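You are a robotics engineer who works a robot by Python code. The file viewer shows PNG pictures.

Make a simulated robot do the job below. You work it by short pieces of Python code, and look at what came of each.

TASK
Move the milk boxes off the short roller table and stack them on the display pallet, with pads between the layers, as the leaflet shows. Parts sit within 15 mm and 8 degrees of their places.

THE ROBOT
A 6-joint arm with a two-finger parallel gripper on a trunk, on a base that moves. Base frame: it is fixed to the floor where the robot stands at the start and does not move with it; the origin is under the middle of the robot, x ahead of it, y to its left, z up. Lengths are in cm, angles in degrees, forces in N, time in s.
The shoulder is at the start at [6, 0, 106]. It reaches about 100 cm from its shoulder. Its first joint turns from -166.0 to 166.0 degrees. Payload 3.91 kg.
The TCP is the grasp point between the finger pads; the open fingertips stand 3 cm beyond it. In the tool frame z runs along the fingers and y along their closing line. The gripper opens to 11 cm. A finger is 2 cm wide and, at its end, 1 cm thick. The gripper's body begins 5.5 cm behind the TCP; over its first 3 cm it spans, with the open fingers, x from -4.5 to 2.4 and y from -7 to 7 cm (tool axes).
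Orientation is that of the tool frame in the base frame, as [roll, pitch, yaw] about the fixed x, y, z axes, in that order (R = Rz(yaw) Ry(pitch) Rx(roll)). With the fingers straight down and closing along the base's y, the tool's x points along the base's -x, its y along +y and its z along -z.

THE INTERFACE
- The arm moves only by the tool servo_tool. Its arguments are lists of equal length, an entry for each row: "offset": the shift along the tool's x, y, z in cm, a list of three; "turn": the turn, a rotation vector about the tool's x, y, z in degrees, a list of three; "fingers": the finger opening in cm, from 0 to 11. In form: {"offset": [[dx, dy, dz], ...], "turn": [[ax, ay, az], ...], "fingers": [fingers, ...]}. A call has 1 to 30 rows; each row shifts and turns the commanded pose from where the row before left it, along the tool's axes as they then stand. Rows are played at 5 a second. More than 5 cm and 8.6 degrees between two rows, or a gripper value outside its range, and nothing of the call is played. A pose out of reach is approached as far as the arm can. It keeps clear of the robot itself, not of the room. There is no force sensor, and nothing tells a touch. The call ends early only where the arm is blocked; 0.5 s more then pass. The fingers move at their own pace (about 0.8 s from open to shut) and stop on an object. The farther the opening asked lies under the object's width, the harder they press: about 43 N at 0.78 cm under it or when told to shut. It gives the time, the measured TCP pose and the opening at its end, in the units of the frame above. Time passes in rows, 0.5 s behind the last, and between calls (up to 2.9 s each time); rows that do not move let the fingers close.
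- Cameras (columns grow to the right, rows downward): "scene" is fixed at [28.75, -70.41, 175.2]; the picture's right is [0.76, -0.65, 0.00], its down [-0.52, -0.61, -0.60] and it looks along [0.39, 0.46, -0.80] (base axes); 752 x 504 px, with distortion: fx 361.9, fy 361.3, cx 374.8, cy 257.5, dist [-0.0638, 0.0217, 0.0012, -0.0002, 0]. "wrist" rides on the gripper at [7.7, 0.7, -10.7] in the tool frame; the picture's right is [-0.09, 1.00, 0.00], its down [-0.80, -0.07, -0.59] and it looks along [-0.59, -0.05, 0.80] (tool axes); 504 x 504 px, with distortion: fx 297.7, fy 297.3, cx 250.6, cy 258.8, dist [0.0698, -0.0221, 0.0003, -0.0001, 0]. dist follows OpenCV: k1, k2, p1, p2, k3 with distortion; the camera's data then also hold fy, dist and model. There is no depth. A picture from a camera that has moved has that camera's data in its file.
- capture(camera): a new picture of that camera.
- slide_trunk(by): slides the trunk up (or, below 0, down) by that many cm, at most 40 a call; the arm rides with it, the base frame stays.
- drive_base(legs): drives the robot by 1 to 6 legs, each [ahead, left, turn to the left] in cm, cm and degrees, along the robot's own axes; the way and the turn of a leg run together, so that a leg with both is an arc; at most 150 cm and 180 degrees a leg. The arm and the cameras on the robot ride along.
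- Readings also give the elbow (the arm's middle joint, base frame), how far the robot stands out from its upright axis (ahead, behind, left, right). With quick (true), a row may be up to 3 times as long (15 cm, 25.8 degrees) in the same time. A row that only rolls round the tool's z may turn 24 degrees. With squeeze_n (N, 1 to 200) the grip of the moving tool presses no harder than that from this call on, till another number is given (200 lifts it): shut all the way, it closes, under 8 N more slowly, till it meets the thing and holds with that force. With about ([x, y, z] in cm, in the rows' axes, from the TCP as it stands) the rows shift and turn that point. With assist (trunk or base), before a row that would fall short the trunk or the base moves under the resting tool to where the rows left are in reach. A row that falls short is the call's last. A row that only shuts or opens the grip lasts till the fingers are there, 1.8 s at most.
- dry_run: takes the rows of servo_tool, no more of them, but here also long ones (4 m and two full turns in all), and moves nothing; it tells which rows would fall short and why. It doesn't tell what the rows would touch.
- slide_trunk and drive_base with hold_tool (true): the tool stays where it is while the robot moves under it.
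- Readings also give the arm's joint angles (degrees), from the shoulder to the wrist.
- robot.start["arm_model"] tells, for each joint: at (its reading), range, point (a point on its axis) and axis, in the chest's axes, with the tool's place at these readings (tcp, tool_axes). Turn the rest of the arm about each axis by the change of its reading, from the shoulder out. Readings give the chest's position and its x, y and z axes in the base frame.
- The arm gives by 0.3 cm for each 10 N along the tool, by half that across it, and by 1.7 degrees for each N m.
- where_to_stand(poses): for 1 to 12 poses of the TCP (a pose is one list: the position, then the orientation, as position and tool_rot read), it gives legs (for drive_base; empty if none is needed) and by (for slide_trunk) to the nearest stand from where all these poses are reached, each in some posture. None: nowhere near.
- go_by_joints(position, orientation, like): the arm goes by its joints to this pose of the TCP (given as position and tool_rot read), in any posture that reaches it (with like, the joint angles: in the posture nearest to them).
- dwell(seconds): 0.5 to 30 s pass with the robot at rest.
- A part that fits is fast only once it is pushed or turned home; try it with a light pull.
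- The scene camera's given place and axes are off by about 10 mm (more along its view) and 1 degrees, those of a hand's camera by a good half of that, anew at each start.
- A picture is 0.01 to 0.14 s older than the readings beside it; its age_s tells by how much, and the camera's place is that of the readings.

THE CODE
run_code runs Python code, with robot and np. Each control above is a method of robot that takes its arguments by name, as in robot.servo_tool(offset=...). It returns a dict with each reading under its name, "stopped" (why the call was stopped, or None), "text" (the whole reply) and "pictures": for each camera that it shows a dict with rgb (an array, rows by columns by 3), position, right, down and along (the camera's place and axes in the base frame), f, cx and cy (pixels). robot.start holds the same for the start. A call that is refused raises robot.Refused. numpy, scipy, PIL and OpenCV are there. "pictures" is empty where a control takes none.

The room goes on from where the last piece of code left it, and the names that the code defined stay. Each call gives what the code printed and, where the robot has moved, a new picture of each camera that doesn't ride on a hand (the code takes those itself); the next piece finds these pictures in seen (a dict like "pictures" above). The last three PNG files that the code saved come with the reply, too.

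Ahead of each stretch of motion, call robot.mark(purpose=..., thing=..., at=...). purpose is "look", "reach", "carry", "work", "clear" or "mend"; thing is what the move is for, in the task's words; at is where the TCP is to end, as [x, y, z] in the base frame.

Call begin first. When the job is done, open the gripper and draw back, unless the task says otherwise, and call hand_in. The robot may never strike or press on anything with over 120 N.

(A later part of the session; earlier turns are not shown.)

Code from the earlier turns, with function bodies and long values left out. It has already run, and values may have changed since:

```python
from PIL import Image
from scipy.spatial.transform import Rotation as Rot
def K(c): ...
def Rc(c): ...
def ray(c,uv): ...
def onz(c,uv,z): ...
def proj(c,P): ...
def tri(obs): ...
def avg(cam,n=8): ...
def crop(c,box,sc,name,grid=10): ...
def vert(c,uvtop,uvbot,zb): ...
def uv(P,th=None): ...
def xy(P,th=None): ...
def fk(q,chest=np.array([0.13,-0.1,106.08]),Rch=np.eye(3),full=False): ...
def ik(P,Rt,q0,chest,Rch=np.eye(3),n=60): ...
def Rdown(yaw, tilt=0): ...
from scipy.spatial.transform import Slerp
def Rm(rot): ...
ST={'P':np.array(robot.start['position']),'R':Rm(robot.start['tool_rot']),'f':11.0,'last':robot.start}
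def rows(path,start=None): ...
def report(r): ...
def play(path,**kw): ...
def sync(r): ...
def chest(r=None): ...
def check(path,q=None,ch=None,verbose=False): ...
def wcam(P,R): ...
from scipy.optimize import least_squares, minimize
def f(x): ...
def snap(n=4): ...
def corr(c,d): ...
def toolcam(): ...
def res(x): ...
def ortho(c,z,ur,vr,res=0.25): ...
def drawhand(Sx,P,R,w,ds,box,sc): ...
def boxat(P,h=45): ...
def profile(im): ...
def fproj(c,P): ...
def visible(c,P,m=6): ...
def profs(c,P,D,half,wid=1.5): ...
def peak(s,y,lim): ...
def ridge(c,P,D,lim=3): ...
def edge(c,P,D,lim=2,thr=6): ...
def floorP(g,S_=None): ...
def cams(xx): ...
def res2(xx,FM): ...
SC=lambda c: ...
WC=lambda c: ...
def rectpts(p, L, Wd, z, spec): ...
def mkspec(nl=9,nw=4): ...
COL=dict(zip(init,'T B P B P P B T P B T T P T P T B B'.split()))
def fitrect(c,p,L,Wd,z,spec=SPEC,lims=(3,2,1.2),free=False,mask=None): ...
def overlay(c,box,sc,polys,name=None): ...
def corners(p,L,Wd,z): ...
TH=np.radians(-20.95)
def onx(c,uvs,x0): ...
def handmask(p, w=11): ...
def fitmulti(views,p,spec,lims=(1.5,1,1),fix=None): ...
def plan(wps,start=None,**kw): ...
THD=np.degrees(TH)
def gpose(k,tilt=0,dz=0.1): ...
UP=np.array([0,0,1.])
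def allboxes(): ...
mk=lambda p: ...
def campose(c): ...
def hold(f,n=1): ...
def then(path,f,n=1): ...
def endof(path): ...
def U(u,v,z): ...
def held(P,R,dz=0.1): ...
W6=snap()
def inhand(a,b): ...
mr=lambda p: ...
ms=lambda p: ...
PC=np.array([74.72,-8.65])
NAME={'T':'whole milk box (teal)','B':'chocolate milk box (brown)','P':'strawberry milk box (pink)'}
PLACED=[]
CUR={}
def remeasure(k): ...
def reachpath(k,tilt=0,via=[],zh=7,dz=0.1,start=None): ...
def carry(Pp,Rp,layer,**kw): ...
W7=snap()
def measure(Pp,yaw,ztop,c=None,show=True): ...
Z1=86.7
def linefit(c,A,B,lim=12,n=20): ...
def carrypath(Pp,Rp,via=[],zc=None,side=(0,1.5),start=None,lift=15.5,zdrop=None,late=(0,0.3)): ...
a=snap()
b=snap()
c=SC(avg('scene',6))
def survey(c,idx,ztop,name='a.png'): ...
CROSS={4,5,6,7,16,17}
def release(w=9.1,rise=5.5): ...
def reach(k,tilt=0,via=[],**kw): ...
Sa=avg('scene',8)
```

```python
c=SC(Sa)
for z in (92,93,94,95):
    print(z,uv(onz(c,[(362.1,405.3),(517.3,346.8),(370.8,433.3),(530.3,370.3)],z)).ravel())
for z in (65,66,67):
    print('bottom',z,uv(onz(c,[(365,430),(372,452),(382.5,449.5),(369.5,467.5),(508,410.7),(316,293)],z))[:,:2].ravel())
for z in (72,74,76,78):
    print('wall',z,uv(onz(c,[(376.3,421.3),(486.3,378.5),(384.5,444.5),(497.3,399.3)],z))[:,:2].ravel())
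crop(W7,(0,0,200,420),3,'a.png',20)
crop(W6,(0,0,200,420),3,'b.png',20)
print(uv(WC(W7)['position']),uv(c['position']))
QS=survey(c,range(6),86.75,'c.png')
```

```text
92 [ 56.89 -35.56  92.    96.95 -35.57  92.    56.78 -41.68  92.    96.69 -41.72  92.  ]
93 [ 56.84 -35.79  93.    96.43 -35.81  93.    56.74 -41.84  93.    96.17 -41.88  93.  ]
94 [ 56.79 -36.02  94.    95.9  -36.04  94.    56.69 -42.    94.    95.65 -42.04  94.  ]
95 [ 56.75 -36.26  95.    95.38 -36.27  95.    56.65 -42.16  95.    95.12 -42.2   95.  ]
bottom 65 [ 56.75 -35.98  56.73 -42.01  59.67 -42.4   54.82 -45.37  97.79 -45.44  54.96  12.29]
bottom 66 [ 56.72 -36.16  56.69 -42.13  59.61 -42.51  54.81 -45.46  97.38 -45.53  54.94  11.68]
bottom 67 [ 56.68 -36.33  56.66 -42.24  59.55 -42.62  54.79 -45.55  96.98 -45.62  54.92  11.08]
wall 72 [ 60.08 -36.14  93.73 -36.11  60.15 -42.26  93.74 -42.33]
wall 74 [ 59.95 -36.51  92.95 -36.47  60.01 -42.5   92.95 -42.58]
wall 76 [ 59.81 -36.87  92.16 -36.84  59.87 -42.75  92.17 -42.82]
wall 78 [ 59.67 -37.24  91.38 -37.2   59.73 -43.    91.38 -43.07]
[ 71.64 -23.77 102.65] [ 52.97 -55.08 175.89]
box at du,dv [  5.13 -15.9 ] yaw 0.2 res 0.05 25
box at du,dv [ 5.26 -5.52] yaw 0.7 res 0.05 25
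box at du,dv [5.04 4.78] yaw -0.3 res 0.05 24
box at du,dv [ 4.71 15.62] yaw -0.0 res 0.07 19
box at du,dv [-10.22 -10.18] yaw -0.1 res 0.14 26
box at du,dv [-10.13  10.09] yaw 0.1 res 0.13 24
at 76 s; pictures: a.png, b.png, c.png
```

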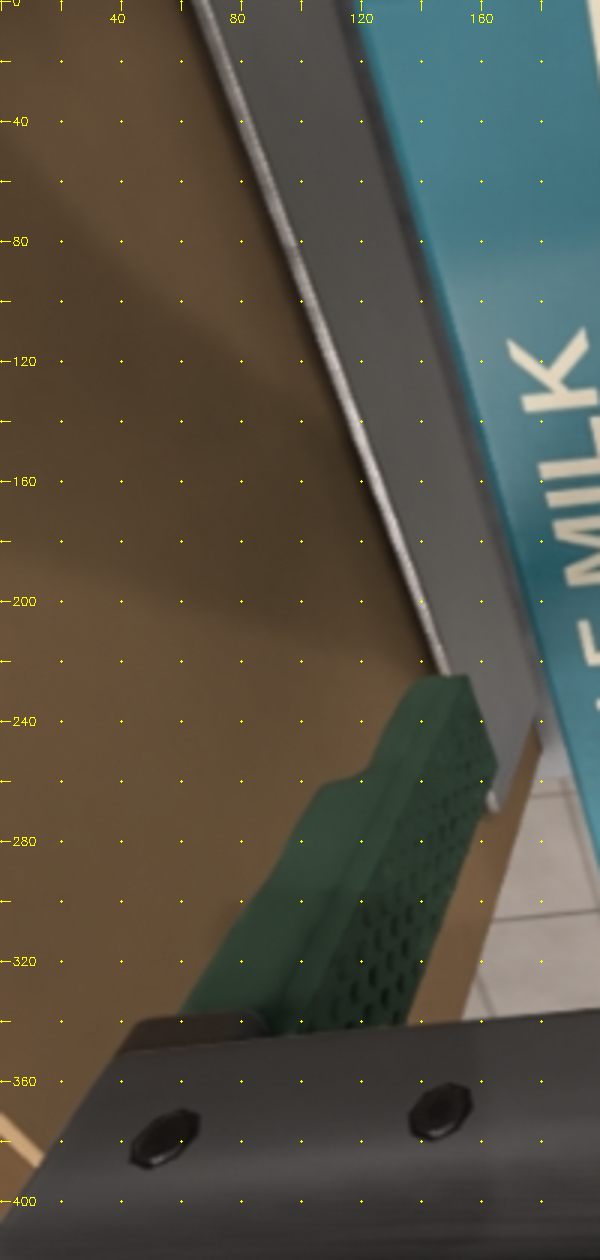

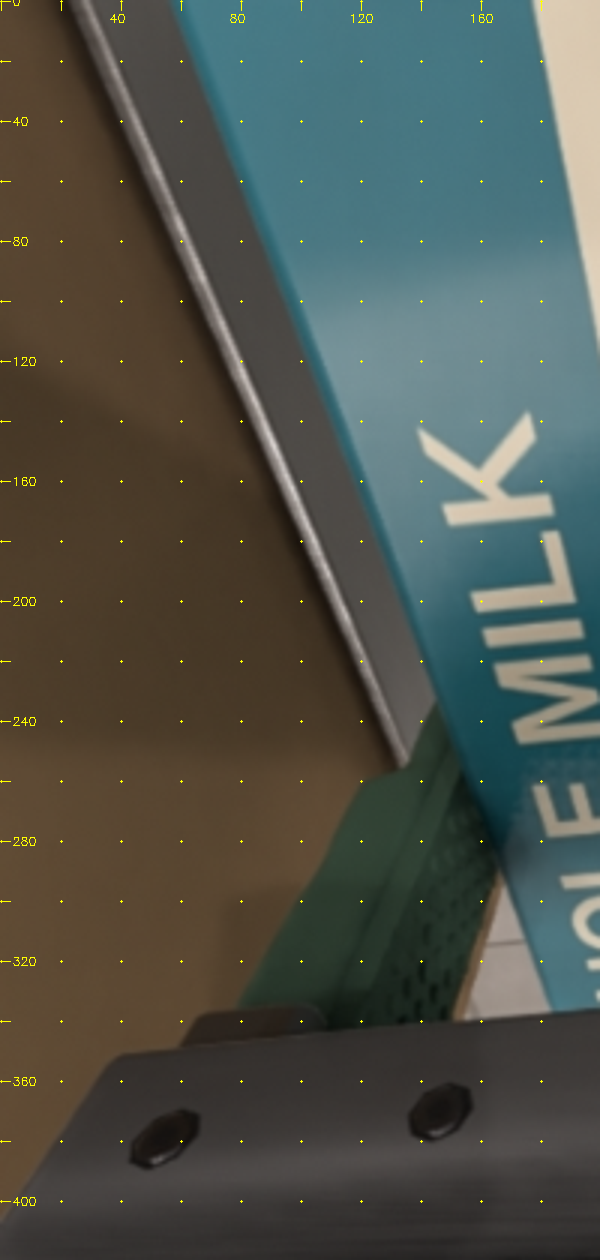

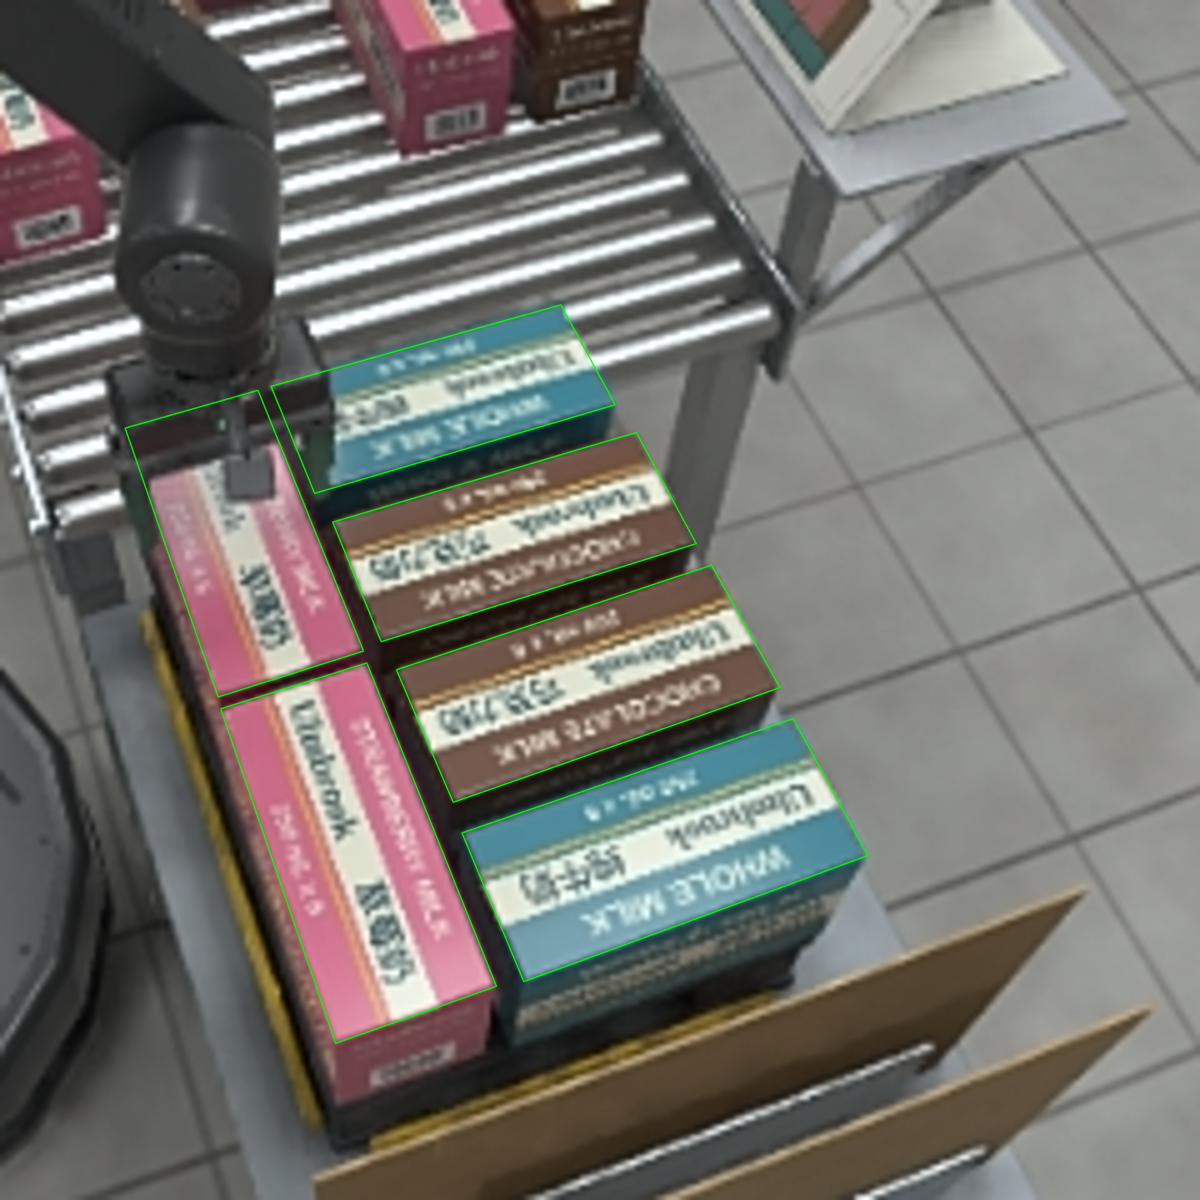

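```python
def onv(c,px,v0):
    d=uv(ray(c,px));p=uv(c['position']);t=(v0-p[1])/d[:,1];return p+d*t[:,None]
c7=WC(W7)
print(onv(c7,[(0,370.5),(14,385.5),(0,377),(11,389),(180,249),(154,339),(165,295)],-35.9))
print(onv(c7,[(164.5,270),(68,0),(147,222)],-35.3))
print(onv(SC(Sa),[(362.1,405.3),(517.3,346.8),(365,430),(486,383)],-36.1))
print(onv(SC(Sa),[(370.8,433.3),(530.3,370.3),(372,452)],-42.1))
print(chest(), uv(chest()[0]+[5.94,0,0]), ST['last']['trunk travel left (down, up)'])
Ruv=Rot.from_euler('z',TH).as_matrix()
def Rpad(alpha,cam):
    # grip on the top edge; fingers lean toward +u by alpha; cam=+1: camera on the robot's side
    return Rdown(THD,alpha) if cam>0 else Rdown(THD+180,-alpha)
def Tflat(opt):
    # pad turn: down -> +u ; u -> opt*v
    M=np.array([[0,opt,0],[0,0,-opt],[-1,0,0]],float).T
    return Ruv@M@Ruv.T
for al in (0,20,35,50):
  for cam in (1,-1):
    for opt in (1,-1):
        Rg=Rpad(al,cam);Rf=Tflat(opt)@Rg
        Pg=U(76,-36,95);Pl=Pg+UP*13;Pf=U(57.5,-8.65,87.2)
        p=plan([dict(P=U(72,-30,104),R=Rg,r=5),dict(P=Pg),dict(P=Pl+UP*2,r=3),dict(P=U(60,-15,112),R=Slerp([0,1],Rot.from_matrix([Rg,Rf]))(.7).as_matrix(),r=8),dict(P=Pf+UP*8,R=Rf,r=3),dict(P=Pf)])
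        print(al,cam,opt,'tool z',uv(Rf[:,2]),'x',uv(Rf[:,0]),'wrist',uv(Pf-Rf[:,2]*20.5));Q=check(p);print('   end',Q[-1].round())
```

```text
[[ 82.63 -35.9   94.29]
 [ 83.78 -35.9   94.33]
 [ 82.84 -35.9   94.47]
 [ 83.75 -35.9   94.51]
 [ 95.48 -35.9   66.16]
 [ 95.82 -35.9   82.21]
 [ 95.24 -35.9   76.22]]
[[ 92.15 -35.3   75.37]
 [ 68.87 -35.3   75.1 ]
 [ 85.74 -35.3   75.47]]
[[ 56.78 -36.1   94.33]
 [ 95.77 -36.1   94.26]
 [ 56.73 -36.1   65.67]
 [ 95.51 -36.1   65.52]]
[[ 56.66 -42.1   94.65]
 [ 95.44 -42.1   94.4 ]
 [ 56.7  -42.1   65.78]]
(array([ 28.86,  10.42, 106.03]), array([[ 1.,  0.,  0.],
       [-0.,  1., -0.],
       [-0.,  0.,  1.]])) [ 28.77  22.17 106.03] [-47.5, 6.5]
0 1 1 tool z [1. 0. 0.] x [ 0. -1. -0.] wrist [37.   -8.65 87.2 ]
rows 35 max ik err 32.06 min [  43.   21.    0.   11.   -0.   29. -172.] max [ 98.  72.   0. 110. 105. 100. -45.] max step [ 5. 10.  0. 17. 19. 15. 25.]
   end [  98.   72.    0.  102.  102.   89. -172.]
0 1 -1 tool z [1. 0. 0.] x [-0.  1.  0.] wrist [37.   -8.65 87.2 ]
rows 35 max ik err 0.01 min [  43.   33.    0.   11.   -0.   40. -110.] max [ 98.  72.   0. 107. 102. 101. -35.] max step [ 3.  9.  0. 10.  8.  7.  9.]
   end [ 98.  72.   0. 102. 102.  89. -84.]
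0 -1 1 tool z [1. 0. 0.] x [-0.  1.  0.] wrist [37.   -8.65 87.2 ]
rows 35 max ik err 54.43 min [  43.   21.    0.   10.   -0.   28. -172.] max [ 98.  72.   0. 110. 105. 100.   8.] max step [  6.  10.   0.  17.  20.  15. 180.]
   end [ 98.  72.   0. 102. 102.  89. -84.]
0 -1 -1 tool z [1. 0. 0.] x [ 0. -1. -0.] wrist [37.   -8.65 87.2 ]
rows 35 max ik err 32.06 min [  43.   33.    0.   10.   -0.   40. -172.] max [  98.   72.    0.  107.  102.  101. -114.] max step [ 3.  9.  0.  9.  8.  7. 11.]
   end [  98.   72.    0.  102.  102.   89. -172.]
20 1 1 tool z [0.94 0.34 0.  ] x [ 0.34 -0.94 -0.  ] wrist [ 38.24 -15.66  87.2 ]
rows 36 max ik err 27.98 min [  43.   28.    0.   29.    1.   40. -172.] max [ 96.  71.   0. 103.  89.  92. -51.] max step [ 3.  7.  0. 11. 10.  9. 16.]
   end [  96.   71.    0.   91.   85.   92. -172.]
20 1 -1 tool z [ 0.94 -0.34 -0.  ] x [0.34 0.94 0.  ] wrist [38.24 -1.64 87.2 ]
rows 36 max ik err 0.01 min [  43.   29.    0.   29.    1.   40. -111.] max [ 97.  76.   0. 118. 124.  94. -46.] max step [ 3. 11.  0.  8.  9.  9.  9.]
   end [ 97.  76.   0. 112. 123.  94. -96.]
20 -1 1 tool z [0.94 0.34 0.  ] x [-0.34  0.94  0.  ] wrist [ 38.24 -15.66  87.2 ]
rows 36 max ik err 56.67 min [  43.   28.    0.   29.   -1.   40. -172.] max [ 96.  71.   0. 104.  89.  92.  14.] max step [  3.   7.   0.  11.  10.   9. 186.]
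   end [ 96.  71.   0.  91.  85.  92. -72.]
20 -1 -1 tool z [ 0.94 -0.34 -0.  ] x [-0.34 -0.94 -0.  ] wrist [38.24 -1.64 87.2 ]
rows 36 max ik err 36.36 min [  43.   29.    0.   29.   -1.   40. -172.] max [  97.   76.    0.  118.  124.   94. -113.] max step [ 3. 11.  0.  8.  9.  9. 12.]
   end [  97.   76.    0.  112.  123.   94. -172.]
35 1 1 tool z [0.82 0.57 0.  ] x [ 0.57 -0.82 -0.  ] wrist [ 40.71 -20.41  87.2 ]
rows 36 max ik err 25.76 min [  43.   35.    0.   38.    1.   40. -172.] max [ 95.  71.   0. 103.  83.  99. -61.] max step [ 4.  6.  0.  8.  8.  5. 14.]
   end [  93.   71.    0.   84.   74.   97. -172.]
35 1 -1 tool z [ 0.82 -0.57 -0.  ] x [0.57 0.82 0.  ] wrist [40.71  3.11 87.2 ]
rows 36 max ik err 0.01 min [  43.   28.    0.   38.    1.   40. -112.] max [ 95.  79.   0. 125. 143. 104. -58.] max step [ 4. 11.  0.  7.  9. 12.  7.]
   end [  92.   79.    0.  118.  142.  104. -101.]
35 -1 1 tool z [0.82 0.57 0.  ] x [-0.57  0.82  0.  ] wrist [ 40.71 -20.41  87.2 ]
rows 36 max ik err 58.89 min [  43.   35.    0.   38.   -2.   35. -172.] max [ 95.  71.   0. 104.  83.  99.  11.] max step [  3.   6.   0.   8.   8.   6. 183.]
   end [ 93.  71.   0.  84.  74.  97. -66.]
35 -1 -1 tool z [ 0.82 -0.57 -0.  ] x [-0.57 -0.82 -0.  ] wrist [40.71  3.11 87.2 ]
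rows 36 max ik err 37.91 min [  43.   28.    0.   38.   -2.   35. -172.] max [  95.   79.    0.  125.  143.  104. -113.] max step [ 3. 11.  0.  7.  9. 12. 13.]
   end [  92.   79.    0.  118.  143.  104. -172.]
50 1 1 tool z [0.64 0.77 0.  ] x [ 0.77 -0.64 -0.  ] wrist [ 44.32 -24.35  87.2 ]
rows 37 max ik err 24.33 min [  43.   36.    0.   44.    1.   40. -172.] max [ 93.  73.   0. 103.  82. 107. -74.] max step [ 4.  6.  0.  6.  7.  5. 13.]
   end [  89.   73.    0.   76.   65.  104. -172.]
50 1 -1 tool z [ 0.64 -0.77 -0.  ] x [0.77 0.64 0.  ] wrist [44.32  7.05 87.2 ]
rows 37 max ik err 1.87 min [  43.   30.    0.   44.    1.   40. -116.] max [ 92.  82.   0. 130. 164. 115. -73.] max step [ 4. 10.  0.  7.  9. 12.  5.]
   end [ 82.  82.   0. 123. 164. 115. -95.]
50 -1 1 tool z [0.64 0.77 0.  ] x [-0.77  0.64  0.  ] wrist [ 44.32 -24.35  87.2 ]
rows 37 max ik err 60.22 min [  42.   34.    0.   44.   -3.   26. -172.] max [ 93.  73.   0. 104.  86. 107.   9.] max step [  4.   6.   0.   6.   9.   7. 181.]
   end [ 89.  73.   0.  76.  65. 104. -62.]
50 -1 -1 tool z [ 0.64 -0.77 -0.  ] x [-0.77 -0.64 -0.  ] wrist [44.32  7.05 87.2 ]
rows 37 max ik err 37.57 min [  42.   30.    0.   44.   -3.   26. -172.] max [  92.   75.    0.  133.  164.  104. -113.] max step [ 7. 10.  0.  7.  9. 12. 14.]
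   end [  78.   75.    0.  129.  164.  104. -172.]
at 76 s; pictures: none, as the robot has not moved
```

```python
PADL,PADW=38.9,28.7
def padpts(n=9):
    a,b=np.meshgrid(np.linspace(-PADL/2,PADL/2,2*n),np.linspace(0,PADW,n+4));return np.c_[a.ravel(),np.zeros(a.size),-b.ravel()]
def aabb(P,lo,hi): return np.linalg.norm(np.maximum(np.maximum(np.array(lo)-P,P-np.array(hi)),0),axis=1).min()
def segd(P,A,B):
    t=np.clip((P-A)@(B-A)/((B-A)@(B-A)),0,1);return np.linalg.norm(P-A-t[:,None]*(B-A),axis=1).min()
HAND=np.array([[x_,y_,z_] for x_ in(-4.5,2.5) for y_ in(-7,0,7) for z_ in(-5.5,-10)]+[[x_,y_,z_] for x_ in(5.5,11) for y_ in(-2,3) for z_ in(-8.5,-14)]+[[x_,y_,z_] for x_ in(-6,6) for y_ in(-6,6) for z_ in(-15,-26)])
def clearance(path,Pg,Rg,top,obs,q0=None,ch=None,verbose=True):
    loc=(xy(padpts()+top)-Pg)@Rg;q=ST['last']['joint angles'] if q0 is None else q0;c,Rch=ch or chest();out=[]
    for P,R,f in path:
        q,e=ik(P,R,q,c,Rch);pts=fk(q,c,Rch,True)[2];W=P+loc@R.T;Hh=uv(P+HAND@R.T)
        arm=min(segd(W,pts[1],pts[3]),segd(W,pts[3],pts[5]))-7
        d=[aabb(uv(W),*o) for o in obs];dh=min(aabb(Hh,*o) for o in obs);out.append([*d,arm,dh,e])
        if verbose: print(uv(P).round(1),np.array(out[-1]).round(1),q.round())
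    return np.array(out)
def padswing(Pg,Rg,Pf,Rf,mids,lift=11.5,start=None,zf=5):
    sl=Slerp([0,1],Rot.from_matrix([Rg,Rf]));Rv=lambda a:Rot.from_rotvec(Ruv@[0,-np.radians(a),0]).as_matrix()
    w=[dict(P=Pg+UP*lift,r=1.5,v=16)]
    for P_,s_,a in mids: w.append(dict(P=xy(P_),R=Slerp([0,1],Rot.from_matrix([Rv(a)@Rg,Rf]))(s_).as_matrix(),r=9))
    w+=[dict(P=Pf+UP*(zf+3),R=Rf,r=3),dict(P=Pf+UP*zf,v=14)]
    return plan(w,start=start or dict(P=Pg,R=Rg,f=0))
AL=15;DEP=2.0
top1=np.array([76.15,-36.1,94.35])
Rg1=Rpad(AL,1);Pg1=xy(top1)+U(0,0,-DEP)-Rg1[:,2]*3
Rf1=Tflat(-1)@Rg1
edge_u=60.0-DEP-np.sin(np.radians(AL));
Pf1=U(edge_u,PC[1],86.9)+Tflat(-1)@(Pg1-xy(top1))
OBS1=[((60,-29,0),(90,11.5,86.8)),((56.7,-42.4,0),(95.6,-41.8,94.5)),((59.7,-43,0),(92.4,-35,75.5))]
print(uv(Pg1),uv(Pf1))
p=padswing(Pg1,Rg1,Pf1,Rf1,[([66,-35.5,118],0,14),([58,-19,115],.45,14)])
o_=clearance(p,Pg1,Rg1,top1,OBS1,q0=[70,60,0,30,10,60,-50])
```

```text
[ 75.37 -36.1   95.25] [56.84 -7.87 86.9 ]
[ 75.4 -36.1  96.4] [ 7.1  5.7  0.  13.7  6.6  0. ] [ 70.  65.   0.  35.  12.  71. -53.]
[ 75.4 -36.1  99.3] [ 7.1  5.7  0.  13.7  9.5  0. ] [ 70.  63.   0.  34.  12.  74. -52.]
[ 75.4 -36.1 102.5] [ 7.1  5.7  0.  13.7 12.7  0. ] [ 70.  62.   0.  31.  12.  77. -51.]
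[ 75.4 -36.1 105.7] [ 7.1  5.7  0.6 13.7 15.8  0. ] [ 70.  61.   0.  29.  11.  81. -50.]
[ 73.7 -36.  108.8] [ 7.   5.8  3.1 13.7 18.8  0. ] [ 72.  57.   0.  31.  14.  81. -52.]
[ 70.6 -35.8 112.4] [ 6.8  6.   5.8 13.7 22.   0. ] [ 75.  52.   0.  35.  18.  80. -55.]
[ 67.3 -34.5 115.6] [ 5.5  7.3  8.  13.7 24.4  0. ] [ 78.  46.   0.  42.  23.  78. -59.]
[ 65.3 -32.6 116.6] [ 1.3  9.3  9.6 13.7 25.1  0. ] [ 81.  41.   0.  48.  29.  77. -59.]
[ 63.9 -30.7 116.8] [ 0.  11.3 13.3 13.7 24.6  0. ] [ 83.  39.   0.  53.  35.  76. -57.]
[ 62.6 -28.4 116.7] [ 0.  13.6 18.1 13.7 24.   0. ] [ 85.  35.   0.  59.  41.  75. -55.]
[ 61.3 -25.8 116.2] [ 0.  16.  22.4 13.7 23.7  0. ] [ 87.  32.   0.  66.  47.  73. -55.]
[ 60.2 -23.3 115.4] [ 0.  17.9 25.7 13.7 23.8  0. ] [ 88.  30.   0.  72.  53.  72. -55.]
[ 59.3 -21.  114.2] [ 0.  19.2 28.  13.7 24.2  0. ] [ 90.  29.   0.  79.  60.  70. -55.]
[ 58.5 -19.  112.6] [ 0.  19.9 29.4 13.7 23.7  0. ] [ 92.  28.   0.  85.  67.  69. -57.]
[ 58.  -17.1 110.7] [ 0.6 20.  29.9 13.7 21.8  0. ] [ 94.  28.   0.  91.  74.  69. -59.]
[ 57.6 -15.4 108.4] [ 1.6 19.5 29.5 13.7 19.2  0. ] [ 96.  30.   0.  96.  82.  69. -63.]
[ 57.5 -13.9 105.8] [ 2.7 18.3 28.4 13.7 16.4  0. ] [ 97.  34.   0. 101.  89.  70. -68.]
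[ 57.3 -12.4 103.1] [ 3.9 16.7 26.9 13.7 13.7  0. ] [ 98.  39.   0. 106.  97.  72. -73.]
[ 57.2 -11.  100.5] [ 5.2 14.9 25.2 13.7 11.4  0. ] [ 99.  44.   0. 110. 104.  76. -78.]
[57.  -9.5 97.8] [ 6.6 13.4 23.1 13.7  9.4  0. ] [ 99.  52.   0. 114. 111.  81. -83.]
[56.9 -8.4 95.4] [ 7.8 13.2 21.  13.7  8.1  0. ] [ 99.  59.   0. 116. 116.  87. -87.]
[56.8 -7.9 93.1] [ 6.3 13.6 18.9 13.7  7.8  0. ] [ 99.  64.   0. 115. 117.  90. -90.]
[56.8 -7.9 91.9] [ 5.1 13.7 17.8 13.7  7.8  0. ] [ 99.  67.   0. 115. 117.  91. -91.]
at 76 s; pictures: none, as the robot has not moved
```

```python
def sdf(P,lo,hi):
    q=np.maximum(np.array(lo)-P,P-np.array(hi));return np.linalg.norm(np.maximum(q,0),axis=1)+np.minimum(q.max(1),0)
def optswing(Pg,Rg,Pf,Rf,top,obs,sh,lift=11.5,zf=8,clr=5.5,x0=None,rmax=74.5):
    loc=(xy(padpts(6)+top)-Pg)@Rg;A=Pg+UP*lift;B=Pf+UP*zf;sl=Slerp([0,1],Rot.from_matrix([Rg,Rf]));n=4
    ss=np.linspace(0,1,n+2)[1:-1]
    def way(x):
        x=x.reshape(n,6);Ps=[A]+[A+(B-A)*s+x[i,:3] for i,s in enumerate(ss)]+[B]
        Rs=[Rg]+[Rot.from_rotvec(x[i,3:]/33.).as_matrix()@sl(s**1.3).as_matrix() for i,s in enumerate(ss)]+[Rf];return np.array(Ps),Rot.from_matrix(Rs)
    t=np.linspace(0,n+1,26)
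    def f(x):
        Ps,Rs=way(x);P=np.array([np.interp(t,np.arange(n+2),Ps[:,k]) for k in range(3)]).T;R=Slerp(np.arange(n+2),Rs)(t).as_matrix();r=[]
        for i,(p,rr) in enumerate(zip(P,R)):
            W=uv(p+loc@rr.T)
            for j,o in enumerate(obs): 
                need=min(clr,.6+1.2*i) if j==len(obs)-1 else clr
                r.append(3*max(0,need-sdf(W,*o).min()))
            r.append(3*max(0,np.linalg.norm(p-rr[:,2]*20.5-sh)-rmax))
        dP=np.diff(Ps,axis=0);dR=(Rs[1:]*Rs[:-1].inv()).as_rotvec()*33
        return np.r_[r,dP.ravel()*.25,dR.ravel()*.25,np.diff(np.vstack([[0,0,9],dP,[0,0,-7]]),axis=0).ravel()*.3,np.diff(dR,axis=0).ravel()*.3]
    if x0 is None: x0=np.tile([-3,0,10,0,0,0.],n)
    o=least_squares(f,x0,diff_step=None,max_nfev=60);Ps,Rs=way(o.x)
    return [dict(P=A,r=1.5,v=16)]+[dict(P=Ps[i],R=Rs[i].as_matrix(),r=6) for i in range(1,n+1)]+[dict(P=B,R=Rf,r=3)],o.x
SH=chest()[0]+[5.94,0,0]
wp1,xs=optswing(Pg1,Rg1,Pf1,Rf1,top1,OBS1,SH)
p=plan(wp1+[dict(P=Pf1+UP*4,v=14)],start=dict(P=Pg1,R=Rg1,f=0))
o_=clearance(p,Pg1,Rg1,top1,OBS1,q0=[70,60,0,30,10,60,-50])
pa=plan([dict(P=ST['P']+U(0,-3,6),f=4.0,r=6),dict(P=Pg1+U(-2,3,11),R=Rg1,r=6),dict(P=Pg1+U(-.8,0,5),v=16,r=1.5),dict(P=Pg1,v=10)])
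check(pa)
full=pa[::4]+[pa[-1]]+p[1::2]+[(Pf1,Rf1,0),(Pf1+U(-3,0,0),Rf1,3),(Pf1+U(0,0,2),Rf1,3)]
print(len(full),robot.dry_run(**rows(full))['text'])
```

```text
[ 75.4 -36.1  96.4] [ 7.1  5.7  0.  13.7  6.6  0. ] [ 70.  65.   0.  35.  12.  70. -53.]
[ 75.4 -36.1  99.1] [ 7.1  5.7  0.  13.7  9.2  0. ] [ 70.  64.   0.  34.  12.  73. -52.]
[ 75.4 -36.1 102.1] [ 7.1  5.7  0.  13.7 12.3  0. ] [ 70.  62.   0.  32.  12.  77. -51.]
[ 75.4 -36.1 105.2] [ 7.1  5.7  0.1 13.7 15.4  0. ] [ 70.  61.   0.  29.  11.  80. -51.]
[ 74.6 -36.  108.4] [ 6.8  5.6  3.2 13.7 18.5  0. ] [ 71.  59.   0.  28.  12.  83. -50.]
[ 72.6 -35.7 112.4] [ 6.   5.6  7.1 13.7 22.4  0. ] [ 72.  55.   0.  28.  12.  86. -49.]
[ 70.5 -35.3 116.5] [ 5.3  5.5 11.1 13.7 26.5  0. ] [ 73.  52.   0.  28.  13.  89. -48.]
[ 68.2 -34.3 120.2] [ 5.1  6.1 15.  13.7 30.1  0. ] [ 75.  48.   0.  29.  14.  92. -46.]
[ 66.5 -32.8 122.2] [ 5.3  8.4 18.  13.6 31.2  0. ] [ 77.  45.   0.  32.  19.  93. -42.]
[ 64.8 -30.8 123.2] [ 6.3 11.2 21.4 13.6 31.5  0. ] [ 79.  41.   0.  37.  25.  93. -38.]
[ 63.4 -28.6 123.1] [ 6.5 13.9 24.  13.6 30.9  0. ] [ 81.  37.   0.  44.  30.  91. -35.]
[ 62.5 -26.8 122.4] [ 6.1 16.  25.9 13.7 29.8  0. ] [ 83.  34.   0.  51.  36.  87. -34.]
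[ 61.6 -24.8 121. ] [ 5.4 17.7 27.4 13.7 28.6  0. ] [ 85.  32.   0.  58.  42.  84. -33.]
[ 60.9 -22.8 119.3] [ 5.5 19.  28.4 13.7 27.7  0. ] [ 87.  30.   0.  65.  48.  80. -33.]
[ 60.2 -20.9 117.2] [ 5.6 19.7 29.  13.7 26.1  0. ] [ 88.  28.   0.  73.  55.  76. -35.]
[ 59.6 -18.8 114.7] [ 5.5 19.9 29.1 13.7 24.4  0. ] [ 90.  27.   0.  80.  62.  73. -38.]
[ 59.  -16.9 111.9] [ 5.5 19.5 28.7 13.7 22.6  0. ] [ 92.  28.   0.  88.  70.  70. -43.]
[ 58.5 -15.  109. ] [ 5.8 18.7 28.1 13.7 19.5  0. ] [ 94.  30.   0.  95.  79.  69. -50.]
[ 58.1 -13.3 106.1] [ 6.2 17.4 27.1 13.7 16.4  0. ] [ 96.  33.   0. 101.  88.  69. -57.]
[ 57.7 -11.7 103.1] [ 6.7 15.7 25.7 13.7 13.5  0. ] [ 97.  38.   0. 107.  97.  72. -66.]
[ 57.4 -10.3 100. ] [ 7.2 13.9 24.  13.7 10.9  0. ] [ 98.  45.   0. 111. 106.  76. -75.]
[57.1 -8.8 96.9] [ 7.7 13.2 22.  13.7  8.8  0. ] [ 99.  54.   0. 115. 113.  83. -83.]
[56.9 -8.1 94.5] [ 7.7 13.4 20.2 13.7  7.8  0. ] [ 99.  61.   0. 116. 117.  89. -88.]
[56.8 -7.9 92. ] [ 5.2 13.7 17.9 13.7  7.8  0. ] [ 99.  66.   0. 115. 117.  90. -91.]
[56.8 -7.9 90.9] [ 4.1 13.7 16.9 13.7  7.8  0. ] [ 99.  68.   0. 114. 117.  91. -92.]
rows 19 max ik err 0.01 min [  43.   32.    0.   35.   -0.   41. -114.] max [ 71.  66.   0. 103.  12.  75. -51.] max step [3. 4. 0. 6. 2. 5. 7.]
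21 every row is in reach
at 76 s; pictures: scene
```

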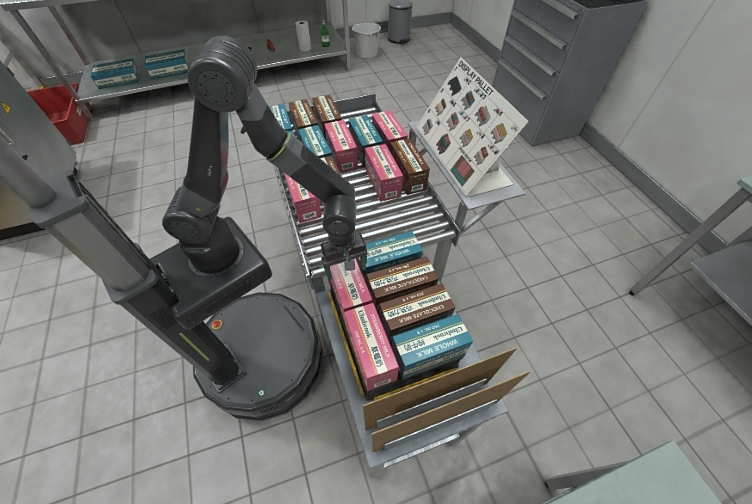

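```python
CUR['name']='pad'
robot.mark(purpose='reach',thing='first pad',at=Pg1.round(1).tolist())
r=play(then(pa,0),squeeze_n=200)
WP=snap();SP=avg('scene',4)
overlay(WC(WP),(0,0,504,380),3,[[U(66,-36.1,94.35),U(80,-36.1,94.35)]],'a.png')
crop(SP,(350,280,545,470),6,'b.png',0)
```

```text
t 81.0 uv [ 75.44 -36.15  95.05] err [ 0.07 -0.05 -0.2 ] rot err [ 0.1  -0.   -0.12] w 0.18 q [70.5, 65.2, 0.0, 36.2, 12.2, 69.1, -52.9] stopped None
at 81 s; pictures: scene, a.png, b.png
```

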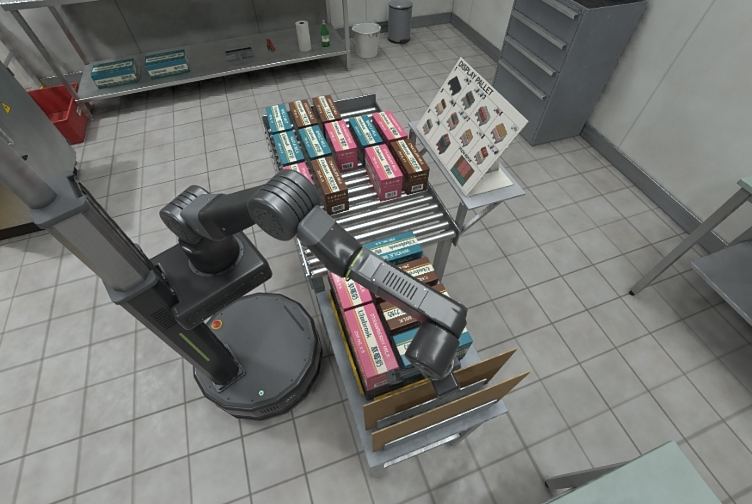

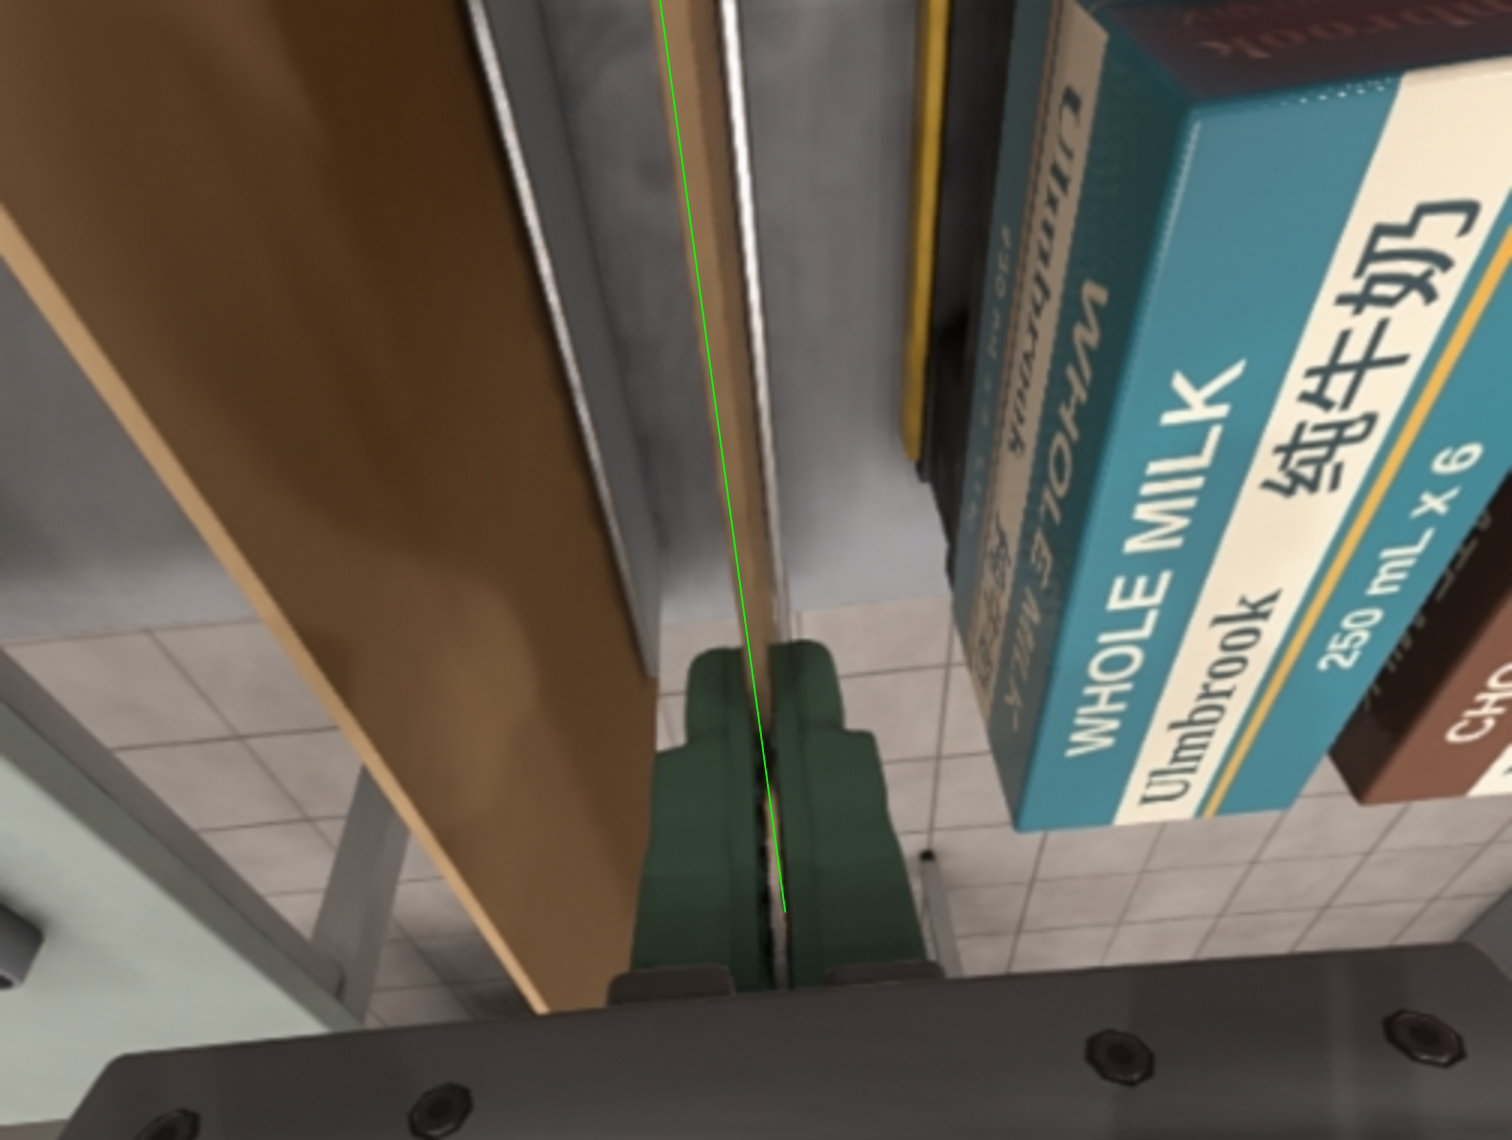

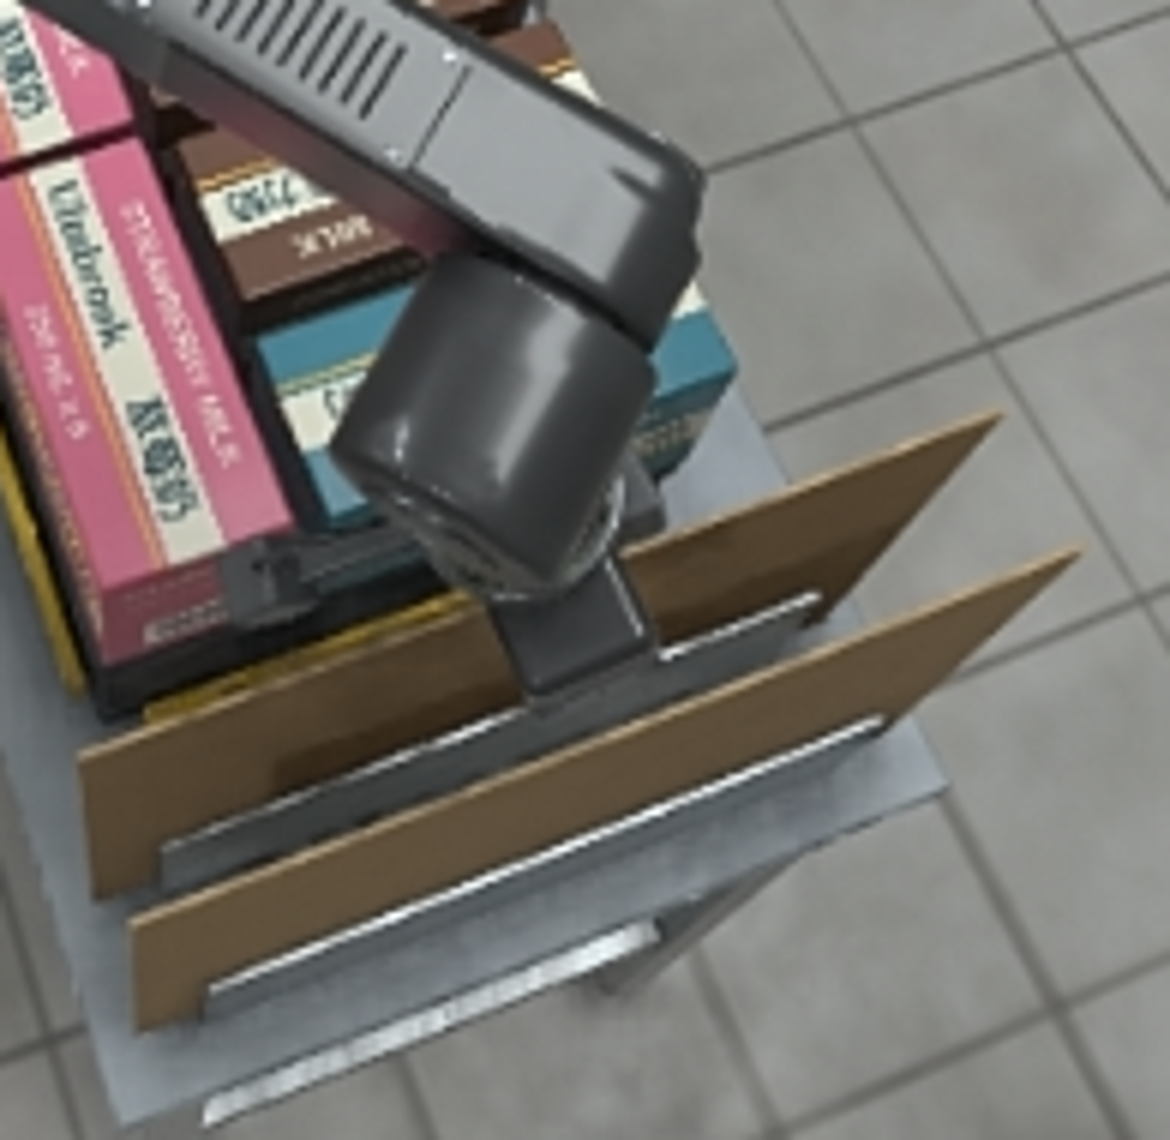

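```python
print(onv(WC(WP),[(0,75.5),(90,204),(180,336)],-42.1))
p=plan(wp1+[dict(P=Pf1+UP*4.5,v=14)])
robot.mark(purpose='carry',thing='first pad onto layer 1',at=Pf1.round(1).tolist())
r=play(p)
WQ=snap();SQ=avg('scene',6)
def padc(P,R,Pg,Rg,top):
    Q=xy(np.array([[-PADL/2,0,0],[PADL/2,0,0],[PADL/2,0,-PADW],[-PADL/2,0,-PADW]])+top);return P+((Q-Pg)@Rg)@R.T
pc_=padc(ST['P'],ST['R'],Pg1,Rg1,top1);print(uv(pc_))
overlay(WC(WQ),(0,0,504,380),3,[pc_],'a.png')
overlay(SC(SQ),(230,190,530,430),5,[pc_],'b.png');
```

```text
[[ 67.5  -42.1   93.93]
 [ 71.91 -42.1   93.94]
 [ 84.12 -42.1   93.99]]
t 86.3 uv [56.82 -7.94 91.25] err [-0.02 -0.06 -0.15] rot err [-0.07  0.12  0.05] w 0.18 q [98.9, 67.6, 0.0, 114.3, 116.9, 90.8, -91.9] stopped None
[[ 57.74  10.8   91.4 ]
 [ 57.74 -28.1   91.4 ]
 [ 86.44 -28.1   91.4 ]
 [ 86.44  10.8   91.4 ]]
at 86 s; pictures: scene, a.png, b.png
```

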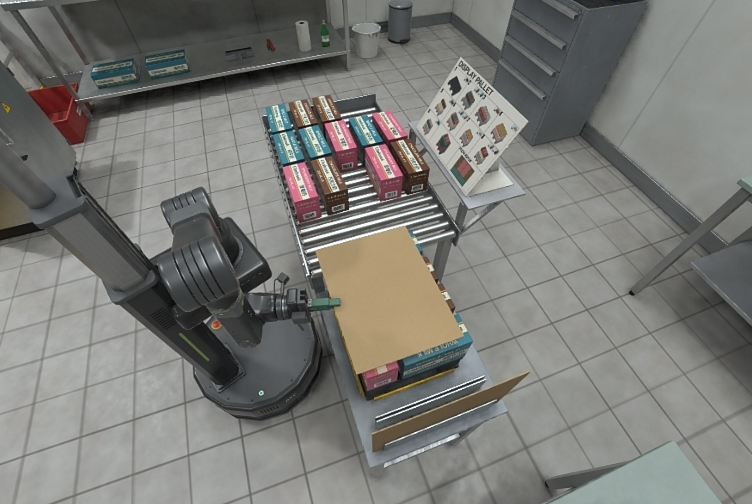

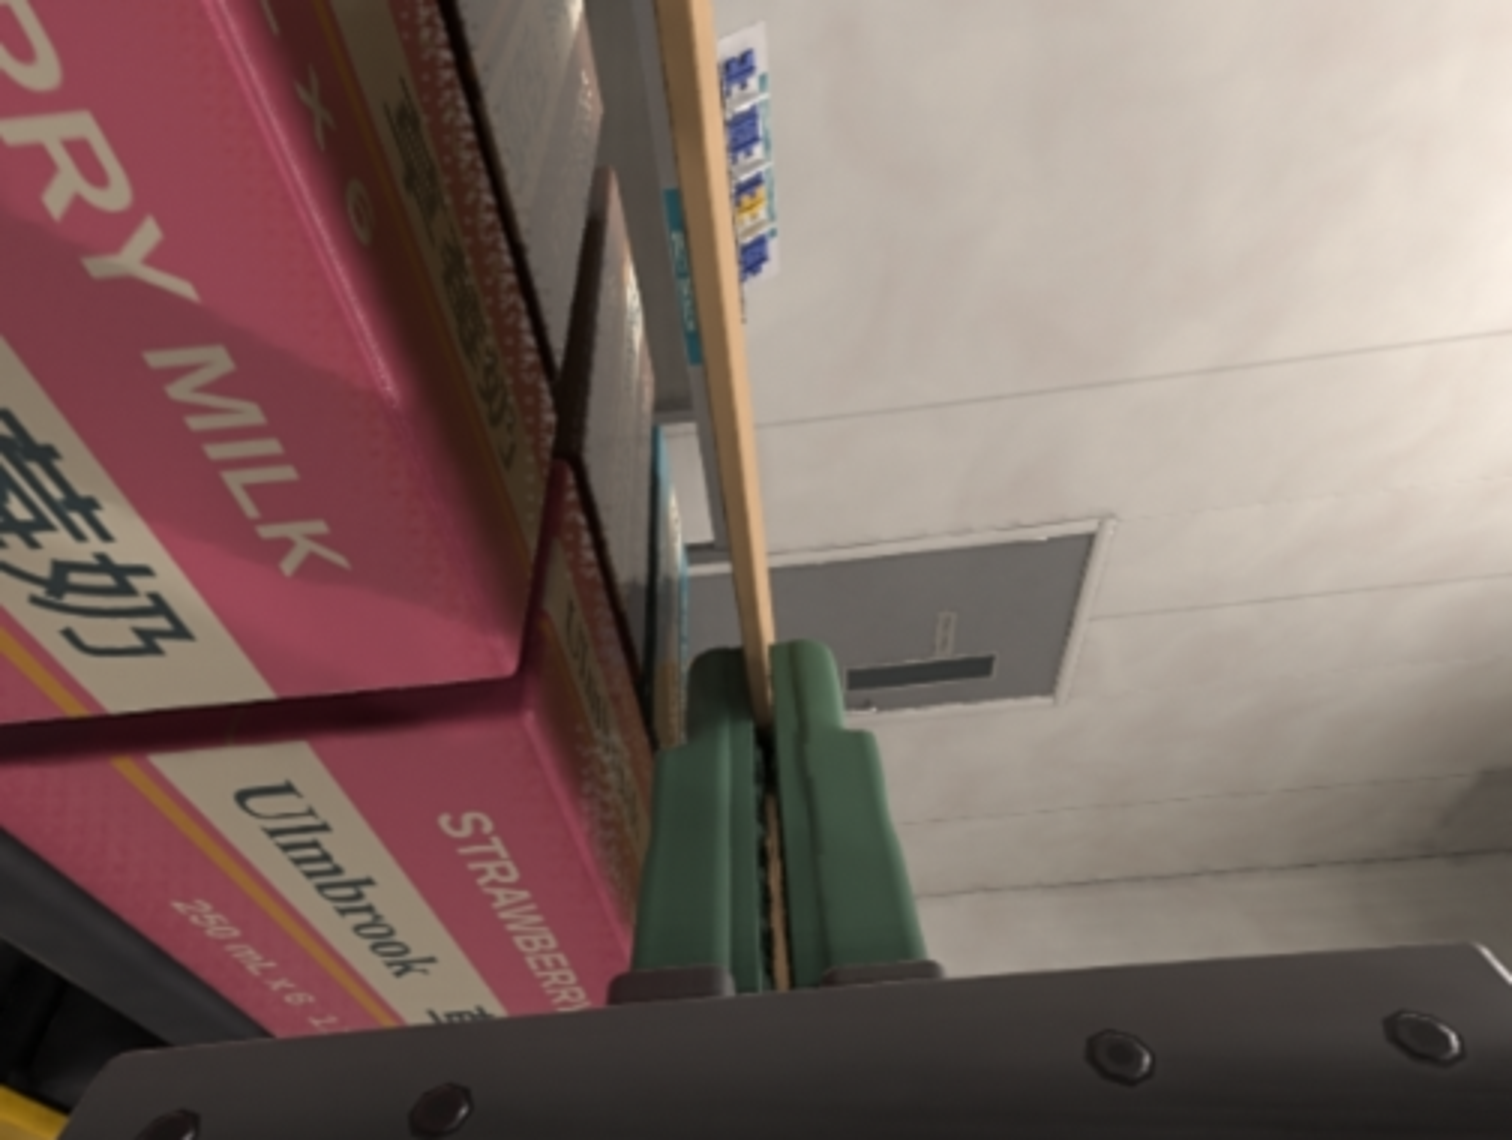

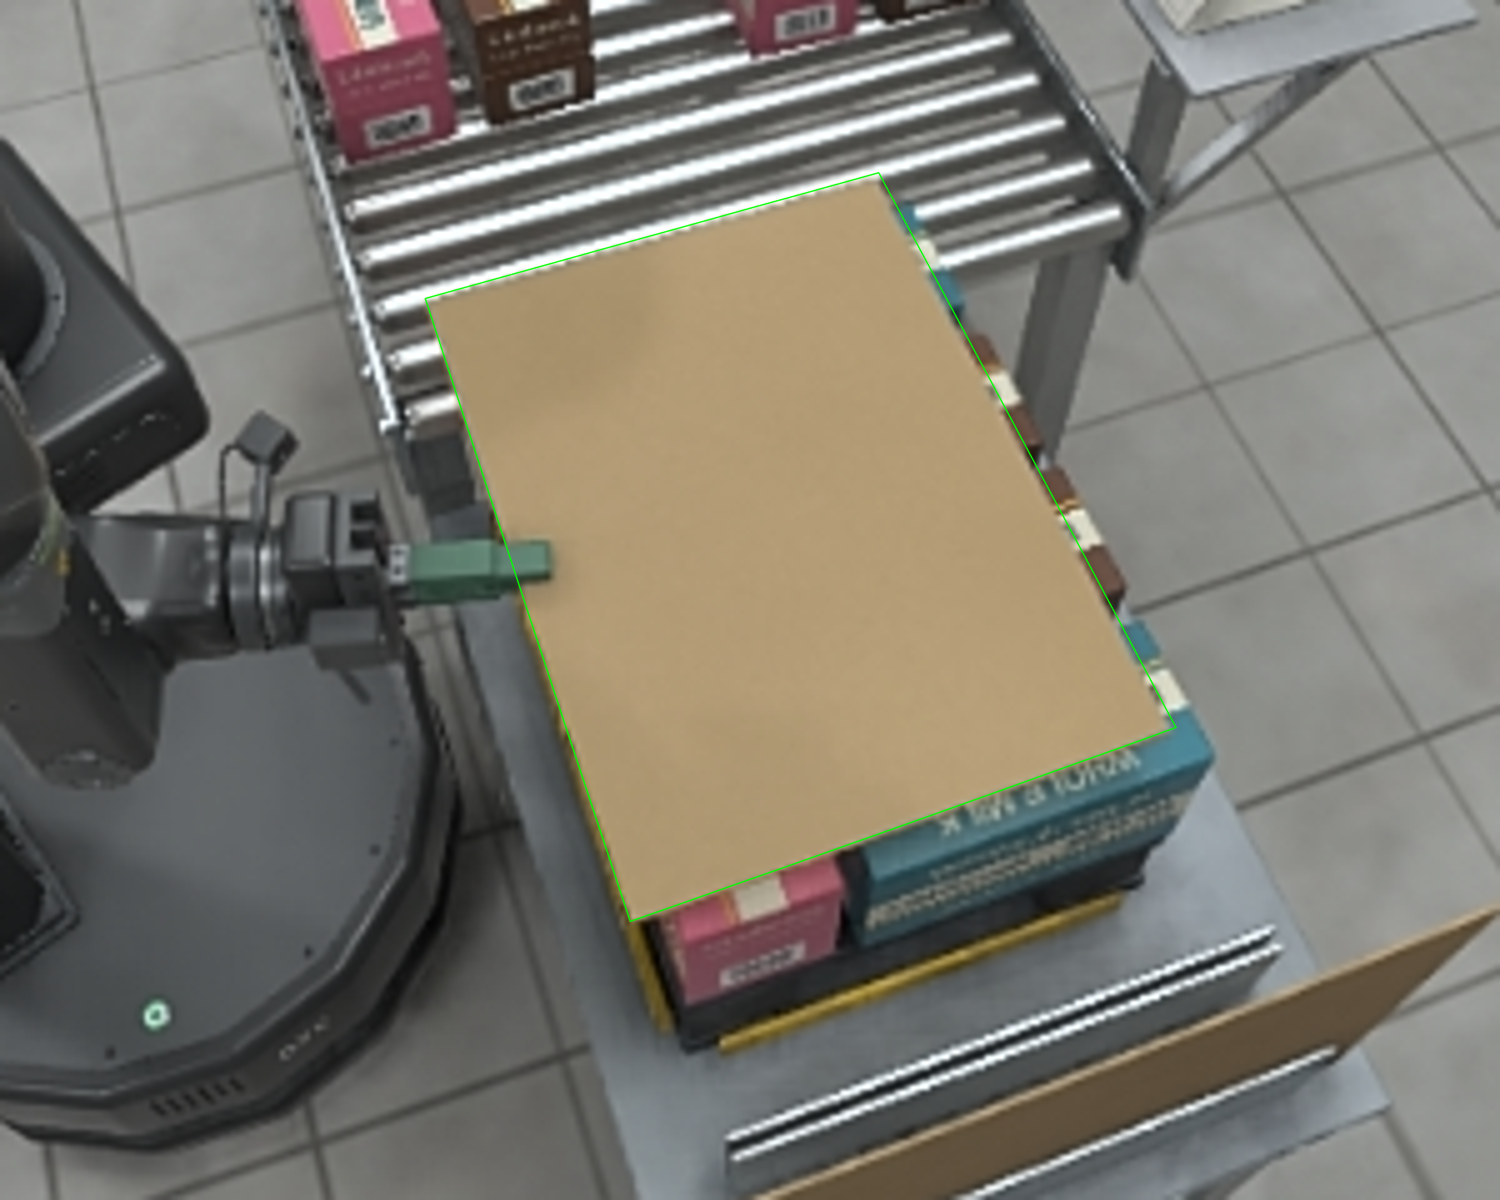

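```python
cq=WC(WQ)
print(onv(cq,[(515/3-.5,675/3-.5),(270/3-.5,697/3-.5),(0,722/3-.5)],PC[1]+10.09-9.75))
print(onv(cq,[(520/3-.5,712/3-.5),(305/3-.5,742/3-.5),(0,760/3-.5)],PC[1]-10.18+9.75))
q,e,n=fitrect(SC(SQ),np.r_[pc_.mean(0)[:2],THD],PADL,PADW,91.35,mkspec(20,15),lims=(3,2,1.2),free=True);print(uv([*q[:2],0]),q[2:],e,n)
tips=[uv(WQ['P']+WQ['R']@[a,-.6,3]) for a in(-1,1)];print(tips)
```

```text
[[60.54 -8.31 86.79]
 [60.56 -8.31 82.34]
 [60.54 -8.31 77.55]]
[[60.36 -9.08 86.67]
 [60.1  -9.08 82.72]
 [60.34 -9.08 77.07]]
[71.97 -8.32  0.  ] [-20.87  39.81  28.45] 0.06506700746308565 65
[array([59.46, -9.68, 90.65]), array([59.98, -7.75, 90.64])]
at 86 s; pictures: none, as the robot has not moved
```

```python
r=play(plan([dict(P=Pf1+U(-.1,0,1.2),v=12),dict(P=Pf1+U(-.1,0,0),v=5)]))
Pb=Pf1+U(-2.9,-.95,0)
robot.mark(purpose='clear',thing='first pad',at=Pb.round(1).tolist())
p=hold(2.4);p+=plan([dict(P=Pb,v=10)],start=endof(p))
r=play(p)
WQ=snap();SQ=avg('scene',6)
q,e,n=fitrect(SC(SQ),np.r_[pc_.mean(0)[:2],THD],PADL,PADW,87.0,mkspec(20,15),lims=(3,2,1.2),free=True);print(uv([*q[:2],0]),q[2:],e,n)
overlay(WC(WQ),(0,0,504,380),3,[],'a.png')
overlay(SC(SQ),(230,190,530,430),5,[corners(q,q[3],q[4],87)],'b.png');
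```

```text
t 87.4 uv [56.64 -7.96 87.09] err [-0.1  -0.09  0.19] rot err [ 0.02 -0.32  0.15] w 0.18 q [99.1, 75.4, 0.0, 110.6, 116.6, 93.1, -95.4] stopped None
t 89.7 uv [54.01 -8.79 86.8 ] err [ 0.07  0.04 -0.1 ] rot err [0.12 0.07 0.05] w 2.38 q [104.1, 75.3, 0.0, 109.9, 111.6, 91.8, -94.7] stopped None
[71.89 -8.96  0.  ] [-20.83  39.83  28.54] 0.04378427290691904 64
at 90 s; pictures: scene, a.png, b.png
```

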